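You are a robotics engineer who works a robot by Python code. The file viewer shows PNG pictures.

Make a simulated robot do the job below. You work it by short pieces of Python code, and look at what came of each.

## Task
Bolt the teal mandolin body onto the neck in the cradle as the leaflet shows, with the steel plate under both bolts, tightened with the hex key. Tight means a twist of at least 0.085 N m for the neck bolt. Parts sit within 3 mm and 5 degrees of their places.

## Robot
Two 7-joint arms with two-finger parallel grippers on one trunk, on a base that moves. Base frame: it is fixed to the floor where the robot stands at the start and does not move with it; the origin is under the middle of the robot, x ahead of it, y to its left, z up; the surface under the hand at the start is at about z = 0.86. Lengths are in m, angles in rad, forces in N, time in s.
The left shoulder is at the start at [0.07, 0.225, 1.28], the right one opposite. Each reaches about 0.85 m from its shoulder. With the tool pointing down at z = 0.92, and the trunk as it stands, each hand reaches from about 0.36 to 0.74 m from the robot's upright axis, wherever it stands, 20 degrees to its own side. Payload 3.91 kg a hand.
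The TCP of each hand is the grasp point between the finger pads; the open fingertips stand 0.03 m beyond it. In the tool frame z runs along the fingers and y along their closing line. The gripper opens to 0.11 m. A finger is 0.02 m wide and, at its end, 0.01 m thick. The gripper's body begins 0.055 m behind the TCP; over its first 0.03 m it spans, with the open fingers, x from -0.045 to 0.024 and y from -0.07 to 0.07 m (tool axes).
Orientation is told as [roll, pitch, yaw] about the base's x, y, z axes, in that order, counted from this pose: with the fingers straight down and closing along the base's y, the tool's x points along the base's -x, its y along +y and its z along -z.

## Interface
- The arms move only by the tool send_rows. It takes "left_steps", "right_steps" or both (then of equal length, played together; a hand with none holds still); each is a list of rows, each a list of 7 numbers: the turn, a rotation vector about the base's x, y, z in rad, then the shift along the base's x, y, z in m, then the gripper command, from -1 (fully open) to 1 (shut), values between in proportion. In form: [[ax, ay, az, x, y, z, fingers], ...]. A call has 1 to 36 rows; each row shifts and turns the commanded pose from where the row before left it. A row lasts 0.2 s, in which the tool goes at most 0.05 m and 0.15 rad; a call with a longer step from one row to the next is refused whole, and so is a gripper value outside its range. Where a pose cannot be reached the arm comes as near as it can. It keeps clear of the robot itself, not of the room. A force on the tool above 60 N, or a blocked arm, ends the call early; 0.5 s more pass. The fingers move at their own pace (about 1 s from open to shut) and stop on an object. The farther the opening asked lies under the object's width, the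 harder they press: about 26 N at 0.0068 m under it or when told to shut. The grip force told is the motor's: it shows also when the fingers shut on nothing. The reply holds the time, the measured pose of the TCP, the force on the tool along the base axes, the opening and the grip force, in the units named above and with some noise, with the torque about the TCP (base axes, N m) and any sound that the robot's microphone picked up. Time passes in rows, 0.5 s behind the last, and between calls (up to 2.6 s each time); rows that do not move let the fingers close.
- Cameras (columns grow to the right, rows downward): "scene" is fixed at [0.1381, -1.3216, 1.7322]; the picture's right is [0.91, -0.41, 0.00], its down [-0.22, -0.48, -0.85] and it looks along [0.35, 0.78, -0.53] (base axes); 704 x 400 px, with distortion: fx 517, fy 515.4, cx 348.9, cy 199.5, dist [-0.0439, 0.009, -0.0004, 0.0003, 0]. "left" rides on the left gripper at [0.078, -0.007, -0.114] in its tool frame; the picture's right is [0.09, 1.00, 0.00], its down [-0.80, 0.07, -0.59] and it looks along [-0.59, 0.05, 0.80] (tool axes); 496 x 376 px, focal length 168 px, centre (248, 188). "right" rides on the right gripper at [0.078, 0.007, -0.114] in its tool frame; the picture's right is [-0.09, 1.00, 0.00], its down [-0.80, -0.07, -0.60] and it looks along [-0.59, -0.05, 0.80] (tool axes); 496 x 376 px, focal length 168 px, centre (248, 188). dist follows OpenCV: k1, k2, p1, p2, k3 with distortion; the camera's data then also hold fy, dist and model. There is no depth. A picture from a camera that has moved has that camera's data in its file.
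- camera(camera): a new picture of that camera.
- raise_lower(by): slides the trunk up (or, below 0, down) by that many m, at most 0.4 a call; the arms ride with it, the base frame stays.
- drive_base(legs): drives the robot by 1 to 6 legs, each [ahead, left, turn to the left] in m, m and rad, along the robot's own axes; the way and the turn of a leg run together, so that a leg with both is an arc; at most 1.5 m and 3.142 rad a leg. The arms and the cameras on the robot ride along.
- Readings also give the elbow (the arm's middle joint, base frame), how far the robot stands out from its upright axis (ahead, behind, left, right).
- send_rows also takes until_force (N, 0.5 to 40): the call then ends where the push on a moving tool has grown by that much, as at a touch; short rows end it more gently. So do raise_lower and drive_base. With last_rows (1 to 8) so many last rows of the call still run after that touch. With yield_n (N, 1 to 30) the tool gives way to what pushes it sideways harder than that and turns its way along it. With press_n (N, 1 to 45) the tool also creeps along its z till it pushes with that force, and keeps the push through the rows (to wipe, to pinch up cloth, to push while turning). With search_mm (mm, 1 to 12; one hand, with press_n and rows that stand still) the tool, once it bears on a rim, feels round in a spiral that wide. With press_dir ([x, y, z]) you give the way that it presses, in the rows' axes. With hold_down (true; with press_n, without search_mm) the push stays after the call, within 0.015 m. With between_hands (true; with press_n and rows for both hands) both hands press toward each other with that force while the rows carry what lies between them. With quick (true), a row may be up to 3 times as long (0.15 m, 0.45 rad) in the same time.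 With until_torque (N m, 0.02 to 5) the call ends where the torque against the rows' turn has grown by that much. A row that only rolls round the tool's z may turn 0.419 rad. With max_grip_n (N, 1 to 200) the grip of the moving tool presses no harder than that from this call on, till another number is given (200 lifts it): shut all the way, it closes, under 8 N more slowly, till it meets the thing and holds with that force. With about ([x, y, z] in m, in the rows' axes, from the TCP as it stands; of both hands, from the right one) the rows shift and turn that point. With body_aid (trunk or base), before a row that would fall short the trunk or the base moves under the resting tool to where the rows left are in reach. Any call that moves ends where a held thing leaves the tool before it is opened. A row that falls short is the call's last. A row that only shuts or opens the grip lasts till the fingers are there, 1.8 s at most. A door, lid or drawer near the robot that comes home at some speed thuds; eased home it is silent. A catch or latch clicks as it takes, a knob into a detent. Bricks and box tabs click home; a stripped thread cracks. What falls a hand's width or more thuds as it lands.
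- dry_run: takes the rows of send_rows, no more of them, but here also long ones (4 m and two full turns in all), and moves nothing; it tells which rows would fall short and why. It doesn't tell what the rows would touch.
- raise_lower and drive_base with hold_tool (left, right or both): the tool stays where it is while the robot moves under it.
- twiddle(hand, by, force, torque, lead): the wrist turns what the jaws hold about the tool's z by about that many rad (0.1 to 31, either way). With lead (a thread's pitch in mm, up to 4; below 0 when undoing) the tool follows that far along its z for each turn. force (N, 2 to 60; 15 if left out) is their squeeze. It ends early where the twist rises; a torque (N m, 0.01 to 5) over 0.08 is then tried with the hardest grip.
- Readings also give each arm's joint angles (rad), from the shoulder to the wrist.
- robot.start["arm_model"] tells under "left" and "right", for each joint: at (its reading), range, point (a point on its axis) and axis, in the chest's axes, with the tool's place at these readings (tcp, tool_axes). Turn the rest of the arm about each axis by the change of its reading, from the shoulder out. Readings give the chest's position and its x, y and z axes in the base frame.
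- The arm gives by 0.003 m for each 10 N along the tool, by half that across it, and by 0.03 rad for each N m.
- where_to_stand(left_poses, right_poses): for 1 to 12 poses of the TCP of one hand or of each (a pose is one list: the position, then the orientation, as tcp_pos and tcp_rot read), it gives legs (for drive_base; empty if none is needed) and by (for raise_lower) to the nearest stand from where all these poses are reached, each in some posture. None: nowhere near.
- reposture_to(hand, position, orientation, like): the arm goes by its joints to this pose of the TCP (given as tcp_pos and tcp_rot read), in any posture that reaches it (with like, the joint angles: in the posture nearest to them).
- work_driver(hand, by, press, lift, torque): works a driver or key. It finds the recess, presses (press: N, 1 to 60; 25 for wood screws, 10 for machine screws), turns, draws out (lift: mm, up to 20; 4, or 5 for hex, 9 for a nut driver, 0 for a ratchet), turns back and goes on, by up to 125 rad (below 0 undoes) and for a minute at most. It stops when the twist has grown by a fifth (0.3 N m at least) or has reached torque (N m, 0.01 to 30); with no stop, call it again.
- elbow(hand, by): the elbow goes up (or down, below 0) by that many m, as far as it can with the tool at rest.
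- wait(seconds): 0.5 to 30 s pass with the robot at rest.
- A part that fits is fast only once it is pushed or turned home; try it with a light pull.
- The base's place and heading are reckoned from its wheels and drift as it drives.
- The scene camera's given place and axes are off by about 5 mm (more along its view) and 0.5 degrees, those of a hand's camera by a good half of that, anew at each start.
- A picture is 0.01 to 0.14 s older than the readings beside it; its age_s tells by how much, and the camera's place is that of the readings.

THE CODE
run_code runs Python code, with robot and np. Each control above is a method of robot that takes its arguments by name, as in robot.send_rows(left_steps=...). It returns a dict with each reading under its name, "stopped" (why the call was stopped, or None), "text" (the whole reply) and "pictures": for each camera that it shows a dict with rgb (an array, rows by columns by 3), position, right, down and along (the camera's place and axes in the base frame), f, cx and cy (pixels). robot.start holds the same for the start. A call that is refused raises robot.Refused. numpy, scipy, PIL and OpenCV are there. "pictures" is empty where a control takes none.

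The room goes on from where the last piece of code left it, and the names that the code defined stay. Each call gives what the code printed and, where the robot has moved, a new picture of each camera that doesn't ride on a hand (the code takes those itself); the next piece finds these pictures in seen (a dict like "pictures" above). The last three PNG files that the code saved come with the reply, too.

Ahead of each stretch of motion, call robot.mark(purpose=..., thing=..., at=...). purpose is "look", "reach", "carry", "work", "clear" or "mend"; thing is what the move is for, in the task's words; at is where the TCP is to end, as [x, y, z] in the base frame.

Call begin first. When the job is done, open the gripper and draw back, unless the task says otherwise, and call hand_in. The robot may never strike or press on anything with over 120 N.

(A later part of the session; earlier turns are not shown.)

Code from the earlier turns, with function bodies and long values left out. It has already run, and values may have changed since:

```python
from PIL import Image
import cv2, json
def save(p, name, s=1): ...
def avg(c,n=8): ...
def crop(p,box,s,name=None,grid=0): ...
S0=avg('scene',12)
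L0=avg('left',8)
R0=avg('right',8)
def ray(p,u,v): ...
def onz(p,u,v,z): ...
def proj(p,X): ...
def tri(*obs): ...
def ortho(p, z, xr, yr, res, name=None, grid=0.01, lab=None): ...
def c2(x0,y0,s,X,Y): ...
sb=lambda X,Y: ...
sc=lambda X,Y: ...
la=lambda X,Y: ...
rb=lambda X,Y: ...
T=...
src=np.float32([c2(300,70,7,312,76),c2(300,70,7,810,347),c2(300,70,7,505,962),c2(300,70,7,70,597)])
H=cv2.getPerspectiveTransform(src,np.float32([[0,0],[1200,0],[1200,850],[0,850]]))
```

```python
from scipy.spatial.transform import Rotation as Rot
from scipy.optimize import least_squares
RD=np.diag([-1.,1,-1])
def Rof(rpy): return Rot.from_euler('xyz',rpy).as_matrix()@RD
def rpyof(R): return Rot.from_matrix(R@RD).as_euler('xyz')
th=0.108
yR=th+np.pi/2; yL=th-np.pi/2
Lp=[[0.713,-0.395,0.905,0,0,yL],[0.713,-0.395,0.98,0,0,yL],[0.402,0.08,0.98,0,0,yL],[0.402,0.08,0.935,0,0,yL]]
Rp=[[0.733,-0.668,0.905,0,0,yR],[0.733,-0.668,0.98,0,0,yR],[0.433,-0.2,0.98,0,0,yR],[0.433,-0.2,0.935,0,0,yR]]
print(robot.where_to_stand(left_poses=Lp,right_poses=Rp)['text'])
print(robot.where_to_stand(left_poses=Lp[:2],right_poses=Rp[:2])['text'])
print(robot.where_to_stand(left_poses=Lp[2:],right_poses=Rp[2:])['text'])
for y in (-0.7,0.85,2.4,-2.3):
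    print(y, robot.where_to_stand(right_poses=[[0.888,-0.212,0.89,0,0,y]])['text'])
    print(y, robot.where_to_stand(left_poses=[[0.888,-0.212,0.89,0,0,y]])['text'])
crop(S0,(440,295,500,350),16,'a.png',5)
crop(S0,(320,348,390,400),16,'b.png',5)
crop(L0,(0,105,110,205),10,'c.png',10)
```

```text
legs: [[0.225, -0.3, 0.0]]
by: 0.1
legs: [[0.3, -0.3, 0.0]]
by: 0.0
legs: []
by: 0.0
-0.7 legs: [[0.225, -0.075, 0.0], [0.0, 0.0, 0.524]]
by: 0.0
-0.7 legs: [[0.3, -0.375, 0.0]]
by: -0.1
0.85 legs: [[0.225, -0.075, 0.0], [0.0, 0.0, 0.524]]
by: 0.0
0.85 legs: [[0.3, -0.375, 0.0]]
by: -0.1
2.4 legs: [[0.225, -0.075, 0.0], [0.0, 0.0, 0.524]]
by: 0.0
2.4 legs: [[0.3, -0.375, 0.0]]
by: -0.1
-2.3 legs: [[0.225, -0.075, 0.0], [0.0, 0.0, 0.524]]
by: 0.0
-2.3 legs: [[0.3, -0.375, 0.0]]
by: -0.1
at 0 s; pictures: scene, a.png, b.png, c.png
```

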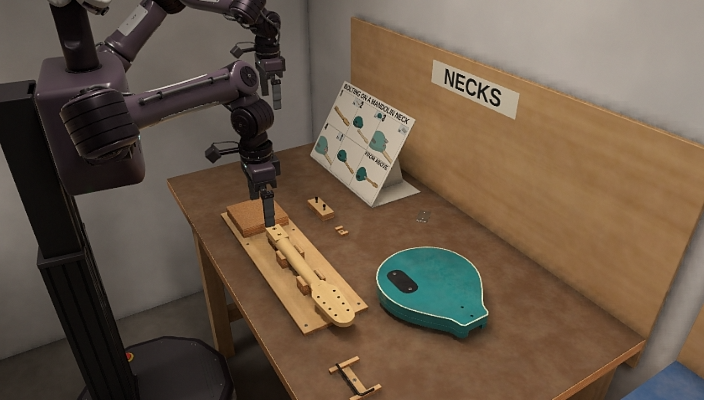

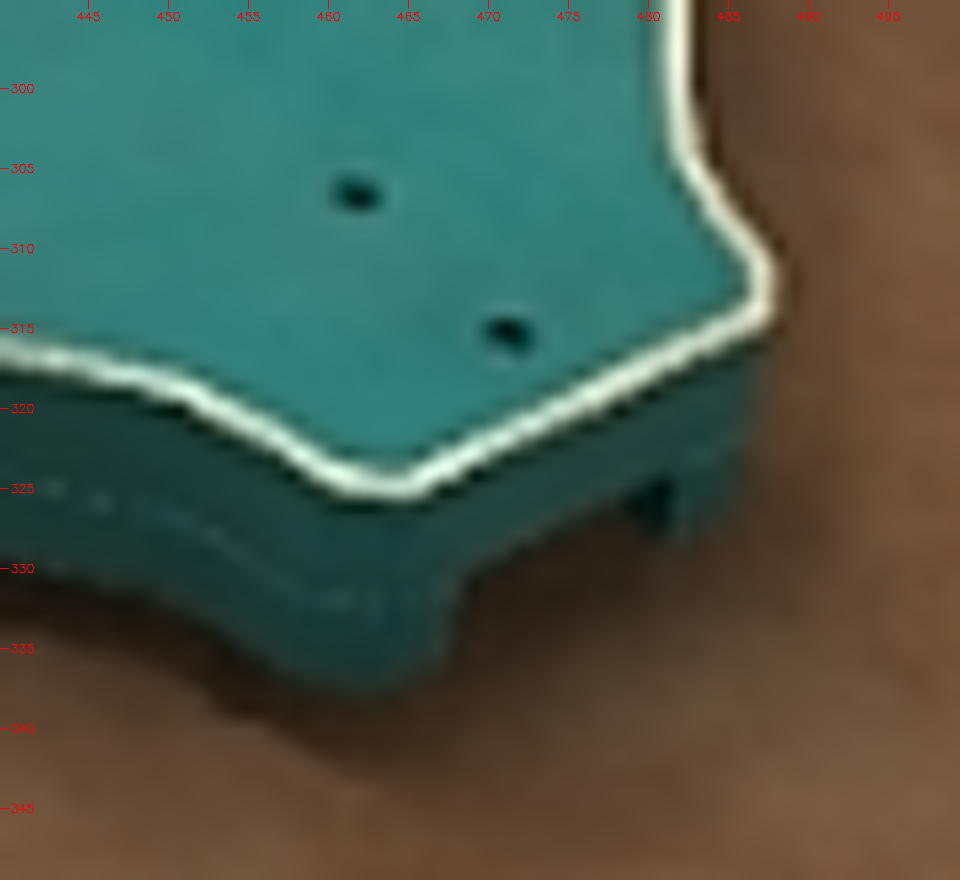

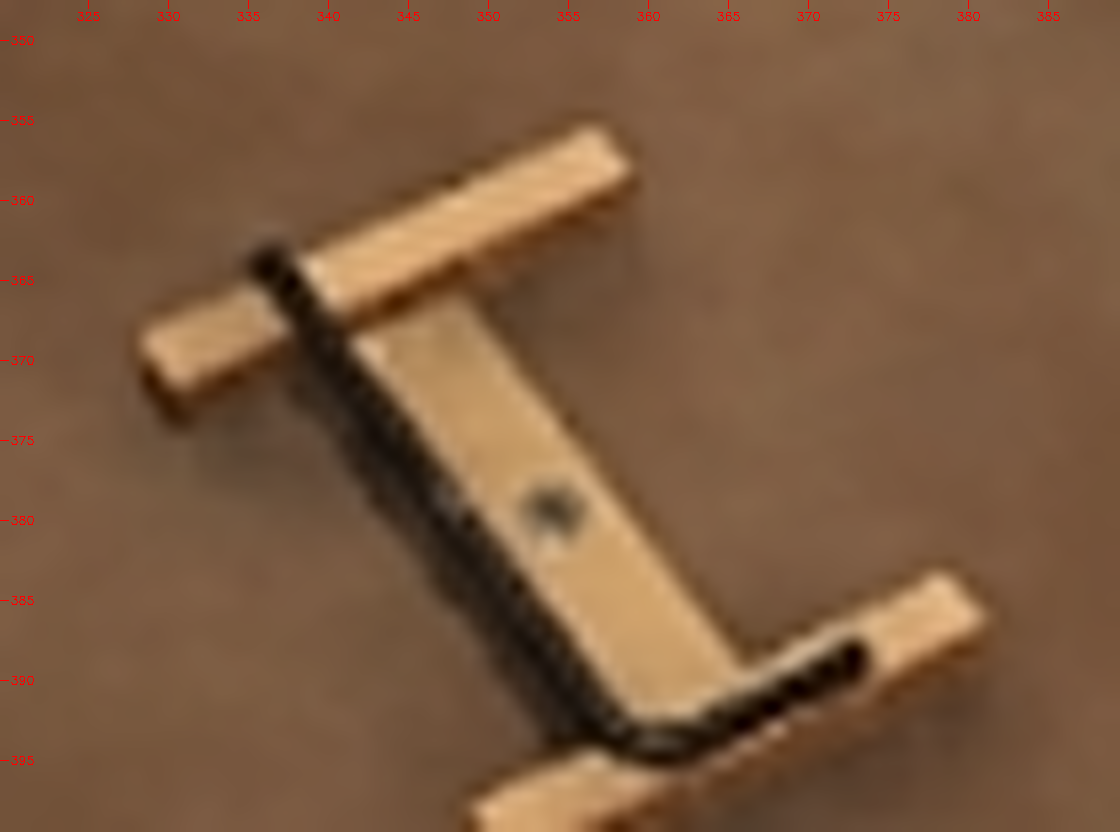

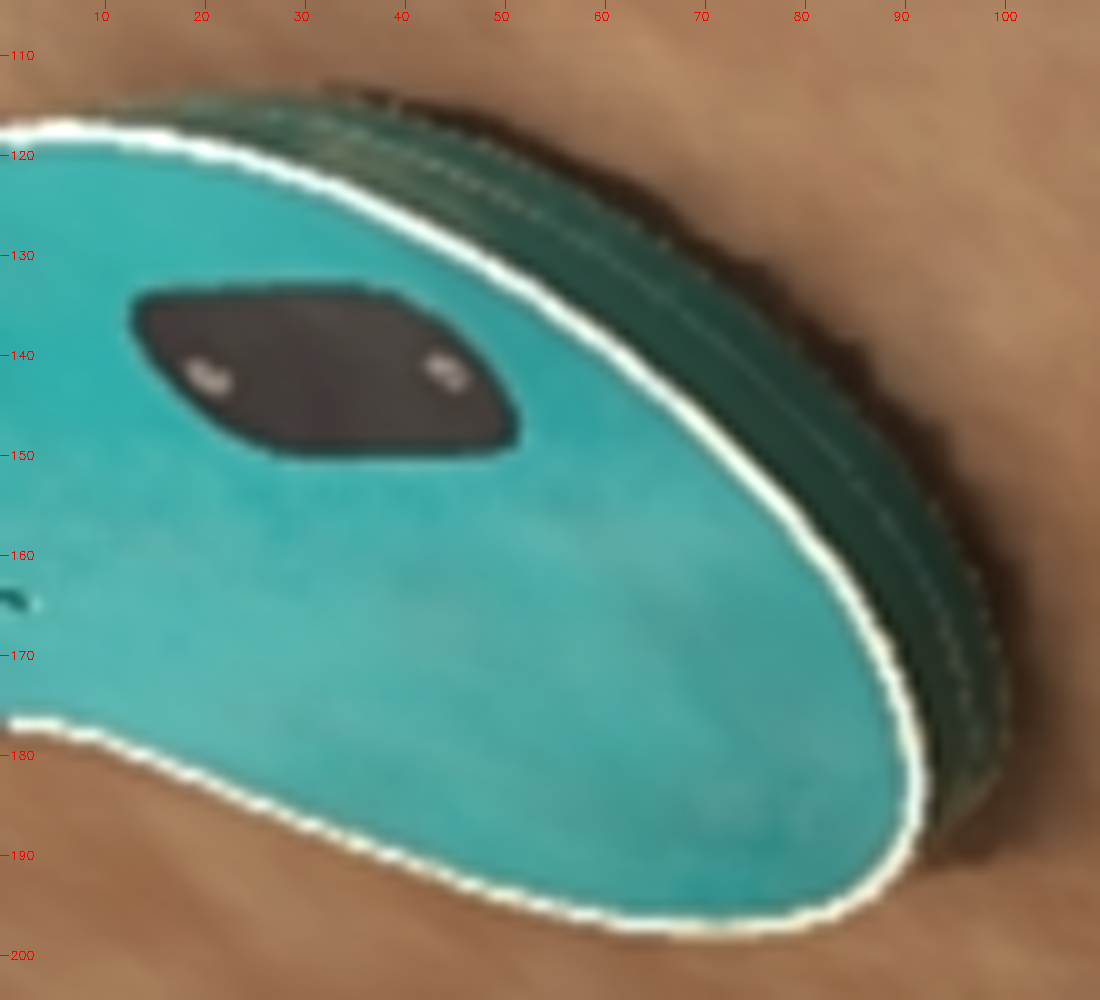

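```python
AM=robot.start['arm_model']
def fk(h,q,full=False):
    m=AM[h]; R=np.eye(3); t=np.zeros(3); pts=[]; axs=[]
    for i in range(7):
        a=np.array(m['axis'][i]); a=a/np.linalg.norm(a); p=np.array(m['point'][i])
        pts.append(R@p+t); axs.append(R@a)
        Ri=Rot.from_rotvec(a*(q[i]-m['at'][i])).as_matrix()
        t=R@(p-Ri@p)+t; R=R@Ri
    P=R@np.array(m['tcp'])+t; Rt=R@np.array(m['tool_axes']).T
    return (P,Rt,np.array(pts),np.array(axs)) if full else (P,Rt)
def tochest(base,P,R):
    bx,by,bh,cz=base; Rb=Rot.from_rotvec([0,0,bh]).as_matrix()
    return Rb.T@(np.array(P)-[bx,by,cz])-[0.008,-0.003,0], Rb.T@R
def ik(h,base,P,R,q0,w=0.002):
    Pc,Rc=tochest(base,P,R); rg=np.array(AM[h]['range']); q=np.clip(np.array(q0,float),rg[:,0]+1e-3,rg[:,1]-1e-3)
    def f(x):
        p,r=fk(h,x)
        mar=np.minimum(x-rg[:,0],rg[:,1]-x)
        return np.r_[p-Pc,0.3*Rot.from_matrix(r@Rc.T).as_rotvec(),w*np.maximum(0,0.4-mar)*2,w*0.1*(x-q)]
    s=least_squares(f,q,bounds=(rg[:,0],rg[:,1]),max_nfev=60)
    x=s.x; return x,np.linalg.norm(s.fun[:6]),np.minimum(x-rg[:,0],rg[:,1]-x).min()
qL0=robot.start['left_joint angles']; qR0=robot.start['right_joint angles']
print(fk('right',qR0,True)[2])
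for base in [(0.225,-0.3,0,1.38),(0.2,-0.3,0,1.28),(0.2,-0.35,0,1.28),(0.2,-0.4,0,1.28),(0.18,-0.4,0,1.24),(0.2,-0.5,0,1.28),(0.15,-0.5,0,1.28),(0.17,-0.3,-0.3,1.28),(0.15,-0.25,-0.3,1.25),(0.0,-0.05,0.1,1.28),(0.0,-0.15,0.1,1.28)]:
    out=[]
    for h,Ps,q in (('left',Lp,qL0),('right',Rp,qR0)):
        for p in Ps:
            q,e,m=ik(h,base,p[:3],Rof(p[3:]),q); out.append('%.3f/%.2f'%(e,m))
        out.append('|')
    print(base,*out)
```

```text
[[ 0.0655 -0.153   0.0007]
 [ 0.0655 -0.223   0.0008]
 [ 0.0638 -0.3038  0.0404]
 [ 0.0796 -0.4907  0.137 ]
 [ 0.3214 -0.3394  0.121 ]
 [ 0.3437 -0.3674  0.0551]
 [ 0.3439 -0.3676  0.0001]]
(0.225, -0.3, 0, 1.38) 0.000/0.11 0.000/0.17 0.000/0.15 0.000/0.26 | 0.060/0.00 0.002/0.00 0.210/0.00 0.232/0.00 |
(0.2, -0.3, 0, 1.28) 0.000/0.13 0.000/0.16 0.003/0.00 0.000/0.05 | 0.000/0.00 0.000/0.13 0.169/0.00 0.184/0.00 |
(0.2, -0.35, 0, 1.28) 0.000/0.30 0.000/0.32 0.000/0.10 0.000/0.18 | 0.008/0.00 0.000/0.10 0.207/0.00 0.222/0.00 |
(0.2, -0.4, 0, 1.28) 0.000/0.40 0.000/0.40 0.000/0.25 0.000/0.32 | 0.022/0.00 0.000/0.03 0.246/0.00 0.261/0.00 |
(0.18, -0.4, 0, 1.24) 0.000/0.40 0.000/0.39 0.000/0.24 0.000/0.29 | 0.013/0.00 0.000/0.01 0.234/0.00 0.245/0.00 |
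(0.2, -0.5, 0, 1.28) 0.000/0.40 0.000/0.39 0.000/0.40 0.000/0.50 | 0.063/0.00 0.030/0.00 0.326/0.00 0.340/0.00 |
(0.15, -0.5, 0, 1.28) 0.000/0.40 0.000/0.37 0.000/0.39 0.000/0.50 | 0.088/0.00 0.057/0.00 0.323/0.00 0.337/0.00 |
(0.17, -0.3, -0.3, 1.28) 0.000/0.40 0.000/0.38 0.000/0.00 0.000/0.05 | 0.117/0.00 0.088/0.00 0.226/0.00 0.241/0.00 |
(0.15, -0.25, -0.3, 1.25) 0.000/0.38 0.000/0.35 0.032/0.00 0.013/0.00 | 0.111/0.00 0.088/0.00 0.182/0.00 0.195/0.00 |
(0.0, -0.05, 0.1, 1.28) 0.247/0.00 0.244/0.00 0.000/0.39 0.000/0.40 | 0.154/0.00 0.123/0.00 0.000/0.08 0.000/0.03 |
(0.0, -0.15, 0.1, 1.28) 0.185/0.00 0.183/0.00 0.037/0.00 0.007/0.00 | 0.123/0.00 0.090/0.00 0.034/0.00 0.052/0.00 |
at 0 s; pictures: none, as the robot has not moved
```

```python
import time
def _rod(a,t):
    K=np.array([[0,-a[2],a[1]],[a[2],0,-a[0]],[-a[1],a[0],0]]); return np.eye(3)+np.sin(t)*K+(1-np.cos(t))*K@K
_A={h:(np.array([np.array(a)/np.linalg.norm(a) for a in AM[h]['axis']]),np.array(AM[h]['point']),np.array(AM[h]['at']),np.array(AM[h]['tcp']),Rot.from_matrix(np.array(AM[h]['tool_axes']).T).as_matrix(),np.array(AM[h]['range'])) for h in AM}
def fk(h,q,full=False):
    A,Pn,at,tcp,Rt,rg=_A[h]; R=np.eye(3); t=np.zeros(3); pts=np.zeros((7,3)); axs=np.zeros((7,3))
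    for i in range(7):
        pts[i]=R@Pn[i]+t; axs[i]=R@A[i]
        Ri=_rod(A[i],q[i]-at[i]); t=R@(Pn[i]-Ri@Pn[i])+t; R=R@Ri
    P=R@tcp+t
    return (P,R@Rt,pts,axs) if full else (P,R@Rt)
def ik(h,base,P,R,q0,it=60):
    Pc,Rc=tochest(base,P,R); rg=_A[h][5]; q=np.clip(np.array(q0,float),rg[:,0],rg[:,1])
    for k in range(it):
        p,r,pts,axs=fk(h,q,True)
        e=np.r_[Pc-p,0.3*cv2.Rodrigues(Rc@r.T)[0].ravel()]
        J=np.vstack([np.cross(axs,p-pts).T,0.3*axs.T])
        g=np.maximum(0,0.4-(q-rg[:,0]))-np.maximum(0,0.4-(rg[:,1]-q))
        free=np.ones(7)
        for _ in range(3):
            Jf=J*free; Ji=Jf.T@np.linalg.inv(Jf@Jf.T+2e-5*np.eye(6))
            dq=Ji@e+(0.5 if k<it-8 else 0)*((np.eye(7)-Ji@Jf)@(g*free))
            dq*=min(1,0.3/(np.abs(dq).max()+1e-9))
            bad=((q+dq<rg[:,0])&(q<=rg[:,0]+1e-6))|((q+dq>rg[:,1])&(q>=rg[:,1]-1e-6))
            if not bad.any(): break
            free[bad]=0
        q=np.clip(q+dq,rg[:,0],rg[:,1])
    return q,np.linalg.norm(e),np.minimum(q-rg[:,0],rg[:,1]-q).min()
def mirror(q): return q
t0=time.time()
for h,q0,yw,sg in (('right',qR0,yR,-1),('left',qL0,yL,1)):
  for cz in (1.2,1.28,1.38):
    print(h,cz,' y=',[sg*y for y in (-0.1,0,0.1,0.2,0.3,0.4)])
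    for x in (0.3,0.4,0.5,0.6,0.7):
        row=[]
        for y in (-0.1,0,0.1,0.2,0.3,0.4):
            q,e,m=ik(h,(0,0,0,cz),[x,sg*y,0.93],Rof([0,0,yw]),q0,40)
            row.append('%5.2f'%m if e<0.002 else ' --- ')
        print('  ',x,*row)
print(time.time()-t0)
```

```text
right 1.2  y= [0.1, 0, -0.1, -0.2, -0.3, -0.4]
   0.3  ---   ---   ---   0.01  0.04  0.21
   0.4  ---   ---   ---   0.16  0.39  0.40
   0.5  ---   ---   ---   0.00  0.18  0.28
   0.6  ---   ---   ---   ---   ---   0.00
   0.7  ---   ---   ---   ---   ---   --- 
right 1.28  y= [0.1, 0, -0.1, -0.2, -0.3, -0.4]
   0.3  ---   ---   ---   0.09  0.16  0.32
   0.4  ---   ---   ---   0.05  0.22  0.40
   0.5  ---   ---   ---   ---   0.04  0.11
   0.6  ---   ---   ---   ---   ---   --- 
   0.7  ---   ---   ---   ---   ---   --- 
right 1.38  y= [0.1, 0, -0.1, -0.2, -0.3, -0.4]
   0.3  ---   ---   ---   ---   0.00  0.43
   0.4  ---   ---   ---   ---   ---   0.00
   0.5  ---   ---   ---   ---   ---   --- 
   0.6  ---   ---   ---   ---   ---   --- 
   0.7  ---   ---   ---   ---   ---   --- 
left 1.2  y= [-0.1, 0, 0.1, 0.2, 0.3, 0.4]
   0.3  0.25  0.32  0.11  0.01  0.00  --- 
   0.4  0.27  0.41  0.40  0.30  0.16  0.02
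   0.5  0.17  0.40  0.38  0.32  0.25  0.18
   0.6  ---   0.26  0.33  0.31  0.27  0.22
   0.7  ---   ---   ---   ---   ---   --- 
left 1.28  y= [-0.1, 0, 0.1, 0.2, 0.3, 0.4]
   0.3  0.22  0.40  0.23  0.15  0.19  0.15
   0.4  0.24  0.40  0.40  0.36  0.30  0.24
   0.5  0.15  0.40  0.40  0.38  0.35  0.32
   0.6  ---   0.23  0.37  0.37  0.35  0.33
   0.7  ---   ---   ---   ---   ---   --- 
left 1.38  y= [-0.1, 0, 0.1, 0.2, 0.3, 0.4]
   0.3  0.23  0.39  0.40  0.39  0.40  0.40
   0.4  0.23  0.40  0.40  0.40  0.40  0.40
   0.5  0.07  0.40  0.40  0.40  0.40  0.40
   0.6  ---   0.07  0.40  0.40  0.40  0.40
   0.7  ---   ---   ---   ---   ---   --- 
3.29388165473938
at 0 s; pictures: none, as the robot has not moved
```

```python
rng=np.random.default_rng(0)
def multi(h,base,P,R,n=40):
    rg=_A[h][5]; sols=[]
    for i in range(n):
        q,e,m=ik(h,base,P,R,rng.uniform(rg[:,0],rg[:,1]),60)
        if e<0.001 and not any(np.abs(q-s[0]).max()<0.5 for s in sols): sols.append((q,m,fk(h,q,True)[2][3]))
    return sorted(sols,key=lambda s:-s[1])
for h,P,yw in (('right',[0.55,-0.2,0.93],yR),('right',[0.43,-0.1,0.95],yR),('left',[0.55,0.1,0.93],yL)):
    print(h,P)
    for q,m,el in multi(h,(0,0,0,1.28),P,Rof([0,0,yw])): print('  ',q.round(2),round(m,2),el.round(2))
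```

```text
right [0.55, -0.2, 0.93]
   [ 1.75  0.51 -2.18  1.41 -1.08  0.24  0.8 ] 0.39 [ 0.33 -0.35  0.04]
   [ 0.4   0.05 -0.17  1.53  0.31 -1.94 -1.83] 0.07 [ 0.2  -0.23 -0.27]
right [0.43, -0.1, 0.95]
   [ 1.85  0.44 -2.15  1.88 -1.07  0.11  1.29] 0.4 [ 0.34 -0.34  0.07]
left [0.55, 0.1, 0.93]
   [ 1.73  0.26 -2.16  1.33 -1.07  0.28  1.2 ] 0.39 [0.36 0.29 0.04]
   [ 0.42 -0.13 -0.19  1.47 -0.11 -1.92 -1.13] 0.09 [ 0.21  0.18 -0.26]
   [ 0.47 -0.03 -0.39  1.45  0.43 -1.93 -1.5 ] 0.08 [ 0.22  0.21 -0.26]
at 0 s; pictures: none, as the robot has not moved
```

```python
qRg=[1.75,0.51,-2.18,1.41,-1.08,0.24,0.8]; qLg=[1.73,0.26,-2.16,1.33,-1.07,0.28,1.2]
for base in [(0.2,-0.3,0,1.28),(0.2,-0.35,0,1.28),(0.2,-0.35,0,1.33),(0.2,-0.4,0,1.28),(0.17,-0.35,0,1.28),(0.15,-0.35,0,1.28),(0.15,-0.4,0,1.28),(0.15,-0.3,-0.2,1.28),(0.17,-0.3,-0.2,1.28),(0.2,-0.5,0,1.28),(0.1,-0.15,0,1.28),(0.0,-0.05,0.1,1.28),(0.0,-0.15,0.1,1.28)]:
    out=[]
    for h,Ps,q in (('left',Lp,qLg),('right',Rp,qRg)):
        for p in Ps:
            q,e,m=ik(h,base,p[:3],Rof(p[3:]),q); out.append('%.3f/%.2f'%(e,m))
        out.append('|')
    print(base,*out)
for h,q0,yw,sg in (('right',qRg,yR,-1),):
  for cz in (1.2,1.28,1.38):
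    print(h,cz,' y=',[sg*y for y in (-0.2,-0.1,0,0.1,0.2,0.3,0.4)])
    for x in (0.22,0.3,0.4,0.5,0.6,0.65,0.7):
        row=[]
        for y in (-0.2,-0.1,0,0.1,0.2,0.3,0.4):
            q,e,m=ik(h,(0,0,0,cz),[x,sg*y,0.91],Rof([0,0,yw]),q0,40)
            row.append('%5.2f'%m if e<0.002 else ' --- ')
        print('  ',x,*row)
```

```text
(0.2, -0.3, 0, 1.28) 0.000/0.13 0.000/0.16 0.003/0.00 0.000/0.06 | 0.000/0.38 0.000/0.27 0.000/0.16 0.000/0.14 |
(0.2, -0.35, 0, 1.28) 0.000/0.30 0.000/0.32 0.000/0.10 0.000/0.17 | 0.000/0.39 0.000/0.29 0.000/0.02 0.000/0.00 |
(0.2, -0.35, 0, 1.33) 0.000/0.28 0.000/0.31 0.000/0.19 0.000/0.28 | 0.000/0.40 0.000/0.36 0.000/0.00 0.000/0.01 |
(0.2, -0.4, 0, 1.28) 0.000/0.40 0.000/0.40 0.000/0.25 0.000/0.31 | 0.000/0.40 0.000/0.32 0.019/0.00 0.018/0.00 |
(0.17, -0.35, 0, 1.28) 0.000/0.24 0.000/0.26 0.000/0.16 0.000/0.23 | 0.000/0.39 0.000/0.30 0.000/0.05 0.000/0.04 |
(0.15, -0.35, 0, 1.28) 0.000/0.18 0.000/0.22 0.000/0.20 0.000/0.27 | 0.000/0.39 0.000/0.30 0.000/0.07 0.000/0.06 |
(0.15, -0.4, 0, 1.28) 0.000/0.35 0.000/0.37 0.000/0.34 0.000/0.40 | 0.000/0.39 0.000/0.32 0.009/0.00 0.008/0.00 |
(0.15, -0.3, -0.2, 1.28) 0.000/0.37 0.000/0.37 0.000/0.03 0.000/0.11 | 0.000/0.34 0.000/0.28 0.000/0.03 0.000/0.02 |
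(0.17, -0.3, -0.2, 1.28) 0.000/0.40 0.000/0.39 0.000/0.00 0.000/0.07 | 0.000/0.37 0.000/0.30 0.000/0.02 0.000/0.01 |
(0.2, -0.5, 0, 1.28) 0.000/0.40 0.000/0.39 0.000/0.40 0.000/0.50 | 0.000/0.40 0.000/0.36 0.089/0.00 0.086/0.00 |
(0.1, -0.15, 0, 1.28) 0.132/0.00 0.125/0.00 0.000/0.06 0.000/0.14 | 0.033/0.00 0.031/0.00 0.000/0.34 0.000/0.41 |
(0.0, -0.05, 0.1, 1.28) 0.276/0.00 0.268/0.00 0.000/0.40 0.000/0.40 | 0.168/0.00 0.169/0.00 0.207/0.00 0.189/0.00 |
(0.0, -0.15, 0.1, 1.28) 0.204/0.00 0.197/0.00 0.000/0.34 0.000/0.37 | 0.113/0.00 0.116/0.00 0.000/0.40 0.000/0.40 |
right 1.2  y= [0.2, 0.1, 0, -0.1, -0.2, -0.3, -0.4]
   0.22  ---   0.14  0.17  ---   ---   ---   0.04
   0.3  ---   0.24  0.35  0.14  0.04  0.04  0.07
   0.4  ---   0.26  0.40  0.40  0.32  0.20  0.08
   0.5  ---   0.16  0.40  0.39  0.34  0.28  0.22
   0.6  ---   ---   0.25  0.34  0.33  0.29  0.25
   0.65  ---   ---   ---   0.26  0.28  0.25  0.10
   0.7  ---   ---   ---   ---   ---   ---   --- 
right 1.28  y= [0.2, 0.1, 0, -0.1, -0.2, -0.3, -0.4]
   0.22  ---   0.12  0.31  0.09  0.00  0.02  0.19
   0.3  ---   0.21  0.40  0.28  0.19  0.23  0.24
   0.4  ---   0.24  0.40  0.40  0.38  0.34  0.30
   0.5  ---   0.13  0.40  0.40  0.40  0.38  0.36
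   0.6  ---   ---   0.20  0.38  0.39  0.38  0.36
   0.65  ---   ---   ---   0.19  0.33  0.32  0.01
   0.7  ---   ---   ---   ---   ---   ---   --- 
right 1.38  y= [0.2, 0.1, 0, -0.1, -0.2, -0.3, -0.4]
   0.22  ---   0.17  0.39  0.37  0.27  0.29  0.40
   0.3  0.00  0.23  0.42  0.40  0.40  0.40  0.40
   0.4  ---   0.22  0.45  0.40  0.40  0.40  0.40
   0.5  ---   0.03  0.39  0.40  0.40  0.40  0.40
   0.6  ---   ---   ---   0.40  0.40  0.40  0.40
   0.65  ---   ---   ---   ---   ---   ---   --- 
   0.7  ---   ---   ---   ---   ---   ---   ---
at 0 s; pictures: none, as the robot has not moved
```

```python
ST={'r':robot.start}
LOG=[]
def upd(r,show=True):
    if 'left_tcp_pos' in r: ST['r']=r; LOG.append({k:v for k,v in r.items() if k!='pictures'})
    if show: print(r['text'])
    return r
def pose(h,r=None):
    r=r or ST['r']; return np.array(r[h+'_tcp_pos'],float),Rof(r[h+'_tcp_rot'])
G={'left':-1.,'right':-1.}
def gcmd(w): return float(np.clip(1-2*w/0.11,-1,1))
def path(h,wps,n=None,g=None,v=0.035,w=0.11,start=None,ease=True):
    """wps: list of (P,R); smooth path through them, as rows"""
    P0,R0_=start or pose(h)
    Ps=[P0]+[np.array(p,float) for p,_ in wps]; Rs=[R0_]
    for _,R in wps: Rs.append(Rs[-1] if R is None else R)
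    rv=[Rot.from_matrix(Rs[i+1]@Rs[i].T).as_rotvec() for i in range(len(wps))]
    L=np.array([max(np.linalg.norm(Ps[i+1]-Ps[i])/v,np.linalg.norm(rv[i])/w,1e-6) for i in range(len(wps))])
    cum=np.r_[0,np.cumsum(L)]
    if n is None: n=int(np.ceil(cum[-1]))+(2 if ease else 0)
    n=max(n,1)
    wt=np.ones(n)
    if ease and n>=5: wt[0]=wt[-1]=0.35; wt[1]=wt[-2]=0.75
    elif ease and n>=3: wt[0]=wt[-1]=0.55
    s=np.r_[0,np.cumsum(wt)]/wt.sum()*cum[-1]
    out=[]
    for x in s:
        i=min(np.searchsorted(cum,x,side='right')-1,len(wps)-1); f=(x-cum[i])/L[i]
        out.append((Ps[i]+f*(Ps[i+1]-Ps[i]),Rot.from_rotvec(rv[i]*f).as_matrix()@Rs[i]))
    gg=G[h] if g is None else g
    return [[*map(float,Rot.from_matrix(out[i+1][1]@out[i][1].T).as_rotvec()),*map(float,out[i+1][0]-out[i][0]),float(gg)] for i in range(n)]
def send(left=None,right=None,show=True,**kw):
    a={}
    if left is not None: a['left_steps']=left; G['left']=left[-1][6]
    if right is not None: a['right_steps']=right; G['right']=right[-1][6]
    return upd(robot.send_rows(**a,**kw),show)
def dry(left=None,right=None):
    a={}
    if left is not None: a['left_steps']=left
    if right is not None: a['right_steps']=right
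    r=robot.dry_run(**a); print(r['text']); return r
b=np.array([0.174,-0.402,0])
rr=path('right',[(np.array([0.733,-0.668,1.0])-b,Rof([0,0,yR])),(np.array([0.733,-0.668,0.905])-b,None)])
ll=path('left',[(np.array([0.713,-0.37,1.0])-b,Rof([0,0,yL])),(np.array([0.713,-0.38,0.905])-b,None)],n=len(rr))
print(len(rr)); r=dry(ll,rr); print(r.keys())
```

```text
20
right hand would fall short: row 17, 18, 19, 20 (row 17: joint 1, 2 at its end (1 is at the shoulder); short by 0.004 m and 0.0 rad; another posture of the arm reaches the last pose; with body_aid the robot looks for a place from which the rows are in reach)
dict_keys(['stopped', 'text', 'right hand would fall short', 'pictures'])
at 0 s; pictures: scene
```

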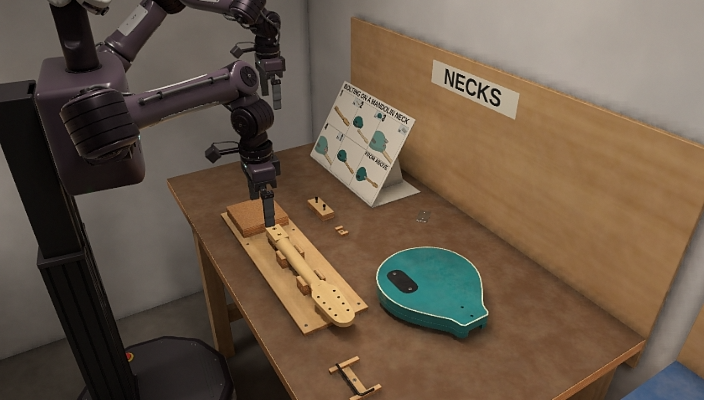

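```python
def base(r=None):
    r=r or ST['r']; x,y,hd=r['robot x, y, heading']; return (x,y,hd,r['chest position'][2])
robot.mark(purpose='reach',thing='teal mandolin body',at=[0.735,-0.685,1.02])
upd(robot.drive_base(legs=[[0.174,-0.402,0.0]]))
q,e,m=ik('right',base(),[0.735,-0.685,1.02],Rof([0,0,yR]),qRg); print(q,e,m)
```

```text
time: 3.5
left_tcp_pos: [0.6814, -0.3506, 1.2238]
left_tcp_rot: [0.001, 0.001, -0.004]
left_contact_force: [0.5, 0.6, -0.2]
left_wrist_torque: [0.03, 0.01, 0.01]
left_opening: 0.1098
left_grasp_force: 0.1
left_joint angles: [2.327, 0.197, -2.016, 1.403, -1.463, 0.766, 2.648]
left_elbow: [0.4628, -0.1411, 1.4765]
right_tcp_pos: [0.5234, -0.7765, 1.1412]
right_tcp_rot: [0.002, 0.002, -0.003]
right_contact_force: [-0.5, -0.7, -0.7]
right_wrist_torque: [0.02, 0.04, -0.02]
right_opening: 0.1101
right_grasp_force: 0.0
right_joint angles: [0.04, 2.025, 0.178, 2.182, -1.468, 0.492, 2.239]
right_elbow: [0.2544, -0.896, 1.4135]
trunk travel left (down, up): [-0.775, 0.165]
robot x, y, heading: [0.169, -0.4076, -0.005]
stands out: [0.561, 0.265, 0.339, 0.576]
chest position: [0.1768, -0.4068, 1.2808]
chest axes: [[1.0, -0.0028, -0.0036], [0.0029, 1.0, 0.002], [0.0036, -0.002, 1.0]]
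[ 1.969   0.6169 -2.2559  1.3898 -1.1882  0.3986  0.6246] 3.510833468576701e-16 0.27792043659597576
at 3 s; pictures: scene
```

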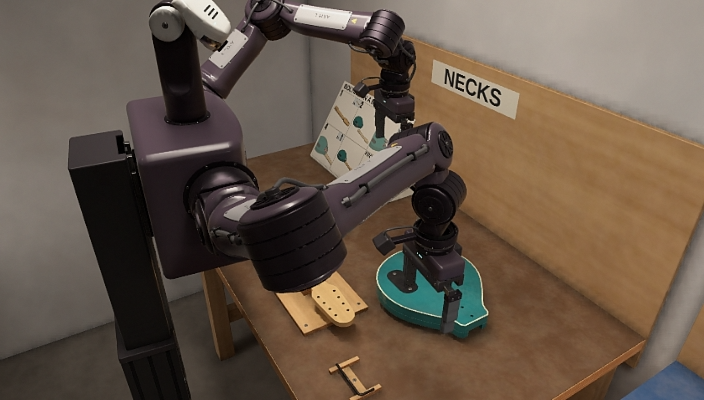

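```python
def shot(h,n=6):
    rs=[robot.camera(camera=h) for _ in range(n)]
    ps=[r['pictures'][h] for r in rs]
    p=dict(ps[-1]); p['rgb']=np.mean([q['rgb'].astype(float) for q in ps],0).round().astype(np.uint8)
    for k in ['position','right','down','along']:
        p[k]=np.mean([np.array(q[k]) for q in ps],0)
    p['cam']=h; p['state']={k:v for k,v in ST['r'].items() if k not in('pictures','text','arm_model')}
    p['rkeys']=list(rs[-1].keys())
    return p
L1=shot('left'); R1=shot('right'); print(L1['rkeys'])
save(L1,'a.png',2); save(R1,'b.png',2)
upd(robot.reposture_to(hand='right',position=[0.735,-0.685,1.02],orientation=[0,0,yR],like=[float(x) for x in q]))
R2=shot('right'); save(R2,'c.png',2)
```

```text
['stopped', 'text', 'taken', 'pictures']
time: 8.7
left_tcp_pos: [0.6814, -0.3502, 1.2241]
left_tcp_rot: [0.001, 0.001, -0.004]
left_contact_force: [-0.3, 0.3, 0.3]
left_wrist_torque: [-0.01, 0.03, -0.01]
left_opening: 0.1098
left_grasp_force: 0.1
left_joint angles: [2.328, 0.195, -2.011, 1.403, -1.468, 0.766, 2.649]
left_elbow: [0.4635, -0.1408, 1.4736]
right_tcp_pos: [0.7355, -0.685, 1.0201]
right_tcp_rot: [-0.002, -0.002, 1.678]
right_contact_force: [0.0, -0.2, 0.0]
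right_wrist_torque: [0.03, -0.01, 0.01]
right_opening: 0.1101
right_grasp_force: 0.1
right_joint angles: [1.958, 0.66, -2.194, 1.408, -1.239, 0.356, 0.606]
right_elbow: [0.4748, -0.7999, 1.3609]
trunk travel left (down, up): [-0.775, 0.165]
robot x, y, heading: [0.169, -0.4076, -0.005]
stands out: [0.635, 0.265, 0.34, 0.478]
chest position: [0.1778, -0.4063, 1.2785]
chest axes: [[1.0, -0.0027, -0.0047], [0.0027, 1.0, 0.001], [0.0047, -0.0011, 1.0]]
at 9 s; pictures: scene, a.png, b.png, c.png
```

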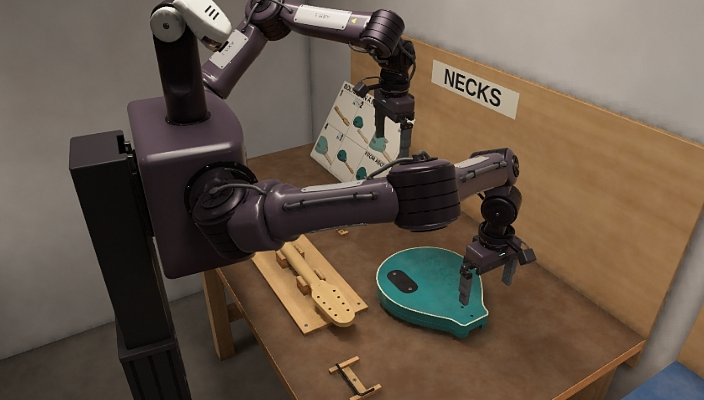

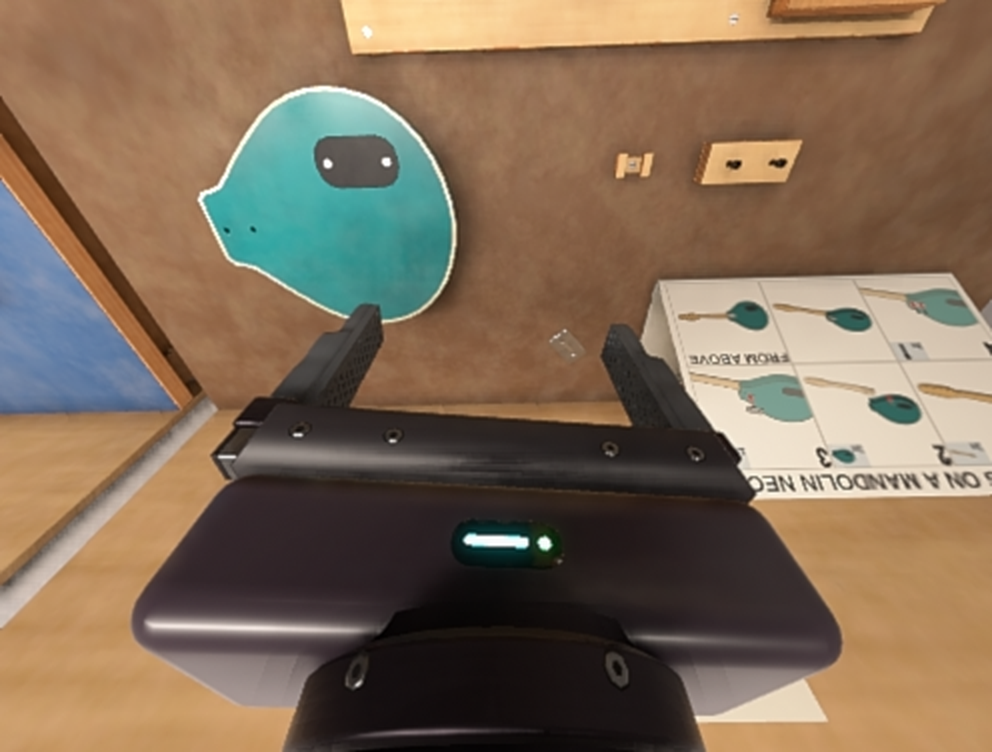

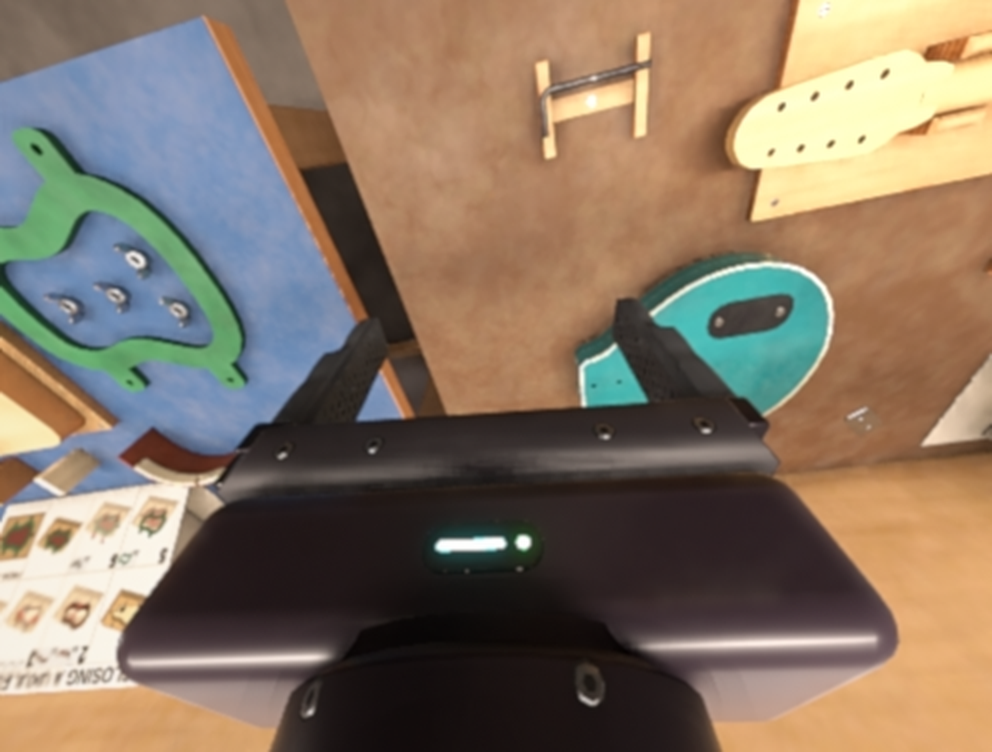

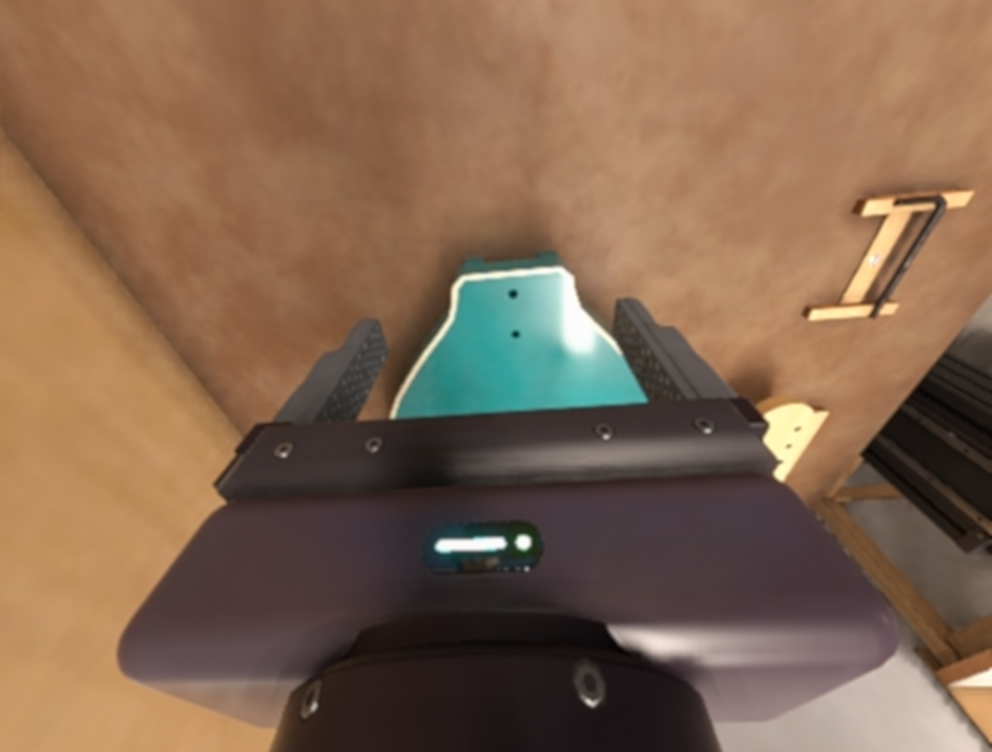

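```python
im=crop(L1,(320,130,496,255),7)
Image.fromarray(im[::-1,::-1]).save('a.png')
crop(R2,(160,110,350,220),7,'b.png',10)
crop(L1,(90,35,330,195),5,'c.png',10)
```

```text
at 9 s; pictures: a.png, b.png, c.png
```

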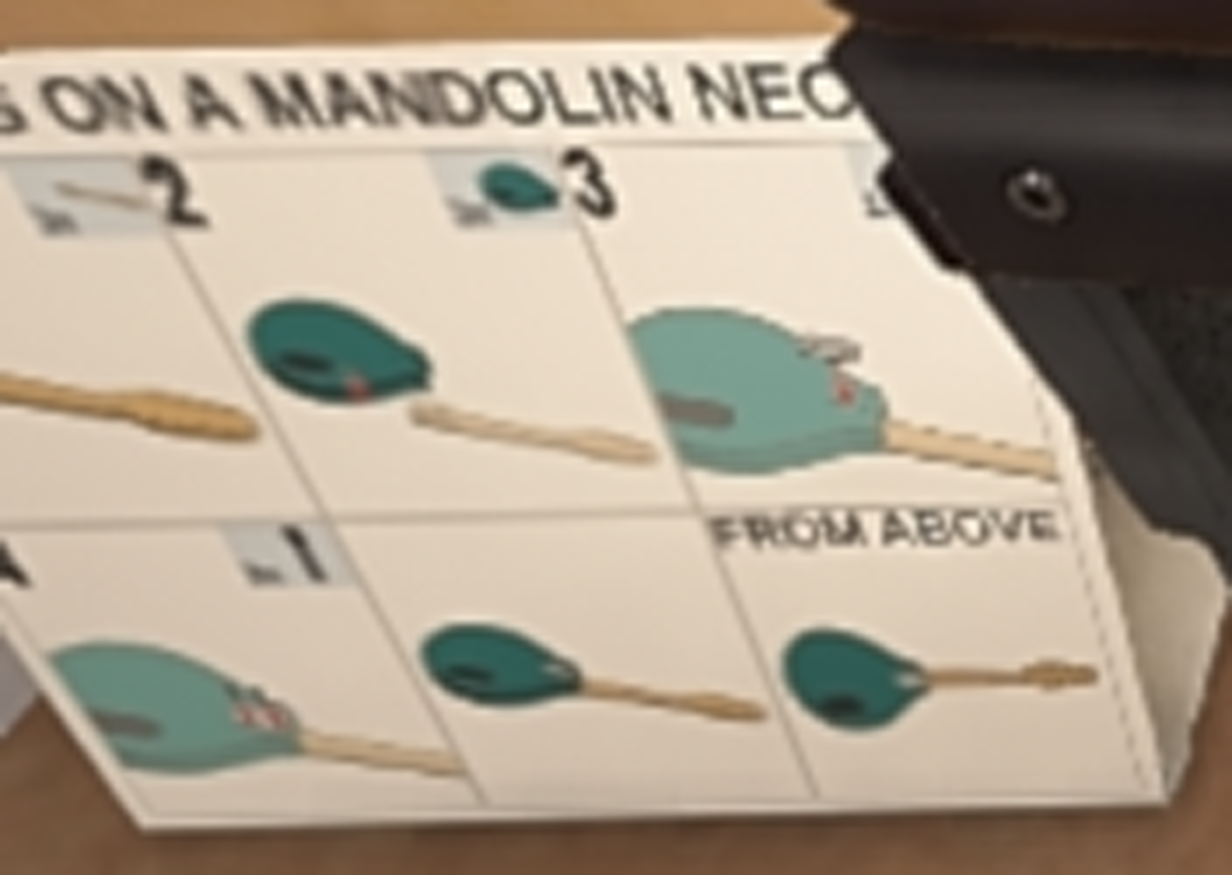

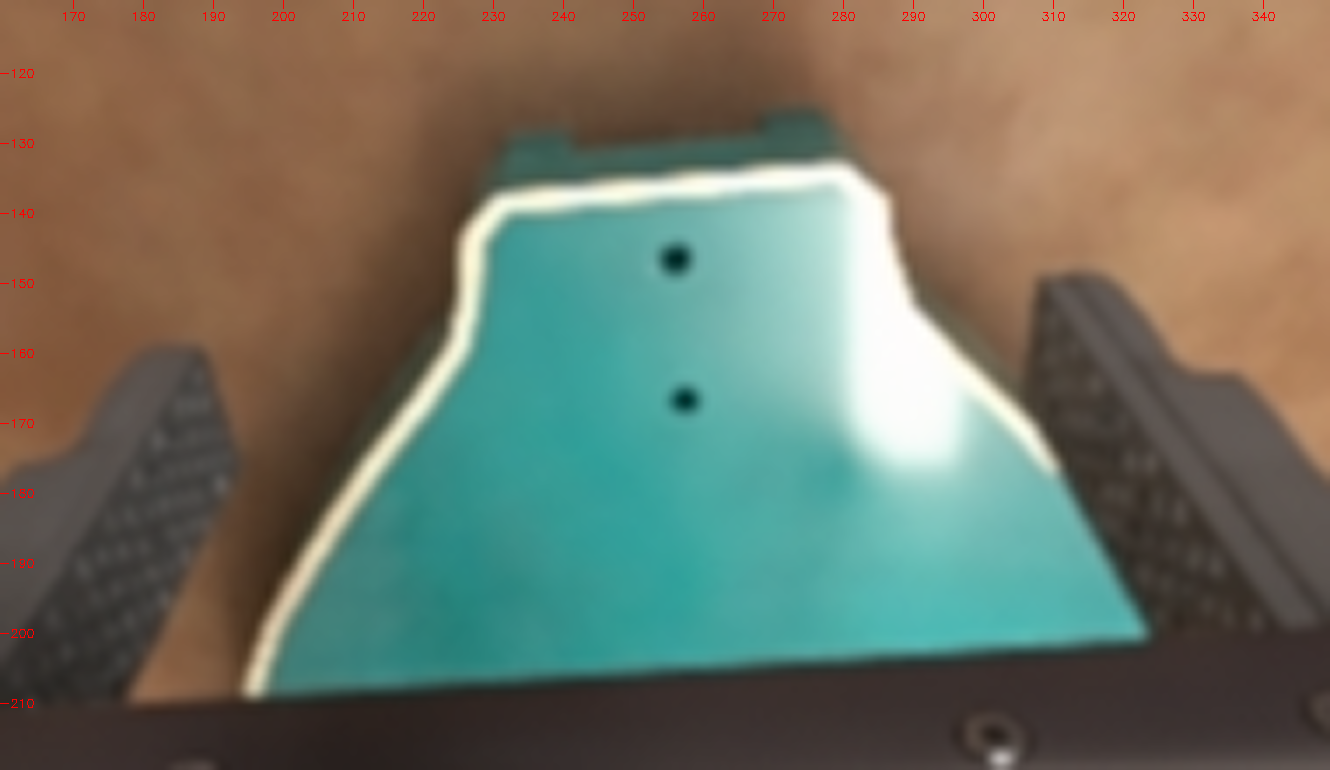

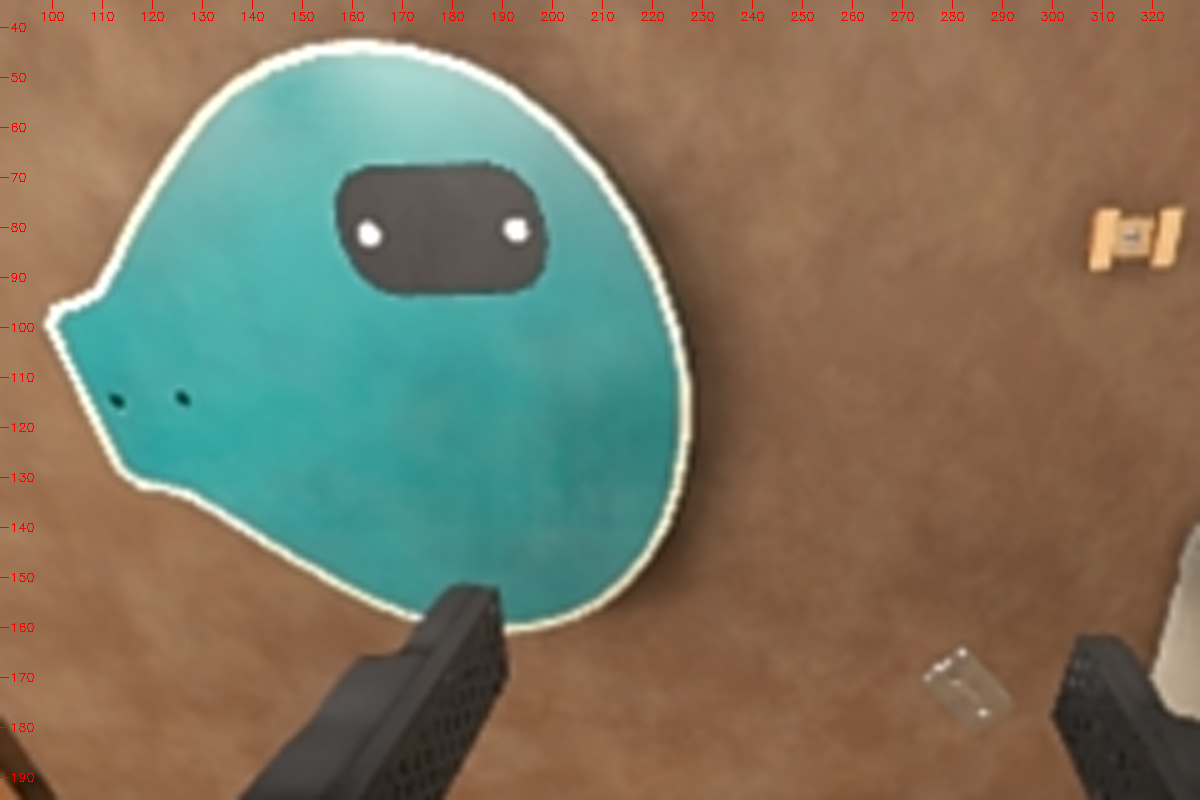

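```python
from scipy import ndimage as ndi
def blob(p,u,v,r=4,sign=-1,ch=None):
    im=p['rgb'].astype(float); g=im.mean(2) if ch is None else im[...,ch]
    for _ in range(4):
        yy,xx=np.mgrid[int(round(v))-r-1:int(round(v))+r+2,int(round(u))-r-1:int(round(u))+r+2]
        yy=np.clip(yy,0,g.shape[0]-1); xx=np.clip(xx,0,g.shape[1]-1)
        w=g[yy,xx]; d=np.hypot(xx-u,yy-v); bg=np.median(w[(d>r-0.5)&(d<r+1.5)])
        s=sign*(w-bg)*(d<=r); s=np.clip(s-0.25*s.max(),0,None)
        u,v=(s*xx).sum()/s.sum(),(s*yy).sum()/s.sum()
    return float(u),float(v)
V={'S0':S0,'L0':L0,'R0':R0,'L1':L1,'R1':R1,'R2':R2}
for k,p in V.items(): p['cam']={'S':'scene','L':'left','R':'right'}[k[0]]
STAND={'S0':None,'L0':0,'R0':0,'L1':1,'R1':1,'R2':1}
OBS=[]
def ob(view,name,u,v,r=3,sign=-1,sig=0.3):
    if sign: u2,v2=blob(V[view],u,v,r,sign)
    else: u2,v2=u,v
    if np.hypot(u2-u,v2-v)>1.8: print('moved',view,name,u,v,u2,v2)
    OBS[:]=[o for o in OBS if not(o[0]==view and o[1]==name)]
    OBS.append((view,name,u2,v2,sig))
# scene
for n,a in dict(nA=sb(321,243),nB=sb(346,271),s1=sb(189,320),s2=sb(417,247),s3=sb(743,618),s4=sb(480,726),ks=sc(327,899),bA=sc(974,462),bB=sc(1031,515),
   h1=sb(541,584),h2=sb(570,614),h3=sb(598,644),h4=sb(628,675),h5=sb(621,553),h6=sb(643,585),h7=sb(666,617),h8=sb(689,650)).items(): ob('S0',n,a[1],a[2],3)
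for n,a in dict(c1=sc(567,262),c2=sc(660,354)).items(): ob('S0',n,a[1],a[2],3,1)
ob('S0','rs',*sb(659,257)[1:],sign=0,sig=.5)
ob('L0','nA',*la(681,259)[1:],4); ob('L0','nB',*la(600,262)[1:],4)
for n,a in dict(s1=la(752,33),s2=la(859,449),s3=la(132,469),rs=la(806,689),c1=la(223,710),c2=la(105,712)).items(): ob('L0',n,a[1],a[2],sign=0,sig=.5)
ob('R0','nA',*rb(771,250)[1:],4); ob('R0','nB',*rb(724,260)[1:],4)
for n,a in dict(s1=rb(802,119),s2=rb(772,301),s3=rb(366,371),s4=rb(307,224),ks=rb(122,287)).items(): ob('R0',n,a[1],a[2],sign=0,sig=.6)
for n,a in dict(h2=rb(356,297),h3=rb(326,305),h5=rb(374,344),h6=rb(345,347)).items(): ob('R0',{'h2':'h1','h3':'h2'}.get(n,n),a[1],a[2],3)
h2=lambda X,Y:(X/2-.5,Y/2-.5)
ob('L1','bA',*c2(90,35,5,183,398)); ob('L1','bB',*c2(90,35,5,117,401)); ob('L1','c1',*c2(90,35,5,516,230),4,1); ob('L1','c2',*c2(90,35,5,369,234),4,1)
ob('L1','rs',*c2(90,35,5,1132,237),sign=0,sig=.5); ob('L1','s3',*h2(367,32),4,1,.5); ob('L1','s2',*h2(734,19),sign=0,sig=.6)
for n,a in dict(h1=(885,73),h2=(850,85),h3=(815,96),h4=(782,107),h5=(862,139),h6=(831,144),h7=(801,148),h8=(771,152),bA=(619,382),bB=(594,385)).items(): ob('R1',n,*h2(*a),3)
for n,a in dict(c1=(781,311),c2=(719,321),ks=(591,101)).items(): ob('R1',n,*h2(*a),3,1,.5)
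ob('R1','s3',*h2(775,202),sign=0,sig=.6); ob('R1','s4',*h2(825,10),sign=0,sig=.6)
ob('R2','bB',*c2(160,110,7,676,259),4); ob('R2','bA',*c2(160,110,7,685,400),4); ob('R2','ks',*h2(874,260),sign=0,sig=.7)
ob('R2','h4',*h2(798,429),2,sig=.5); ob('R2','h3',*h2(790,446),2,sig=.5)
CAL={c:np.zeros(6) for c in('scene','left','right')}; DR={}
def corr(p,cal=None,dr=None,vn=None):
    cal=CAL[p['cam']] if cal is None else cal
    Rc=np.array([p['right'],p['down'],p['along']]).T; U,_,Vt=np.linalg.svd(Rc); Rc=U@Vt
    pos=np.array(p['position'])+Rc@cal[:3]; Rc=Rc@cv2.Rodrigues(np.array(cal[3:],float))[0]
    if vn is not None: pos=pos+vn[:3]; Rc=cv2.Rodrigues(np.array(vn[3:],float))[0]@Rc
    if dr is not None:
        Rz=_rod([0,0,1],dr[2]); c=np.array([0.4,-0.3,0]); pos=Rz@(pos-c)+c+[dr[0],dr[1],0]; Rc=Rz@Rc
    q=dict(p); q['position']=pos; q['right'],q['down'],q['along']=Rc.T; return q
NOM={'left':([0.078,-0.007,-0.114]),'right':([0.078,0.007,-0.114])}
def toolcam(h):
    p={'left':L0,'right':R0}[h]; P,R=pose(h,robot.start); q=dict(p)
    q['position']=R.T@(np.array(p['position'])-P)
    for k in('right','down','along'): q[k]=R.T@np.array(p[k])
    return q
TC={h:toolcam(h) for h in('left','right')}
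for h in TC:
    print(h,[TC[h][k] for k in('position','right','down','along')])
    print(proj(TC[h],[[0.01,-0.055,0.03],[-0.01,-0.055,0.03],[0.01,0.055,0.03],[-0.01,0.055,0.03]]))
a=np.hstack([crop(L1,(165,140,205,185),14,grid=5),crop(L1,(290,150,330,195),14,grid=5)])
b_=np.hstack([crop(R2,(165,148,205,193),14,grid=5),crop(R2,(295,138,335,183),14,grid=5)])
Image.fromarray(np.vstack([a,b_])).save('a.png')
```

```text
left [array([ 0.0781, -0.0076, -0.1136]), array([0.0884, 0.996 , 0.0002]), array([-0.8015,  0.0712, -0.5938]), array([-0.5914,  0.0524,  0.8047])]
[[189.6738 150.6651]
 [192.0527 169.644 ]
 [307.473  160.2866]
 [301.6198 177.9599]]
right [array([ 0.0785,  0.0059, -0.1135]), array([-0.0915,  0.9958, -0.0014]), array([-0.7999, -0.0744, -0.5955]), array([-0.5931, -0.0534,  0.8033])]
[[190.4313 160.4169]
 [196.2202 178.0421]
 [308.2495 150.3929]
 [305.7844 169.3645]]
at 9 s; pictures: a.png
```

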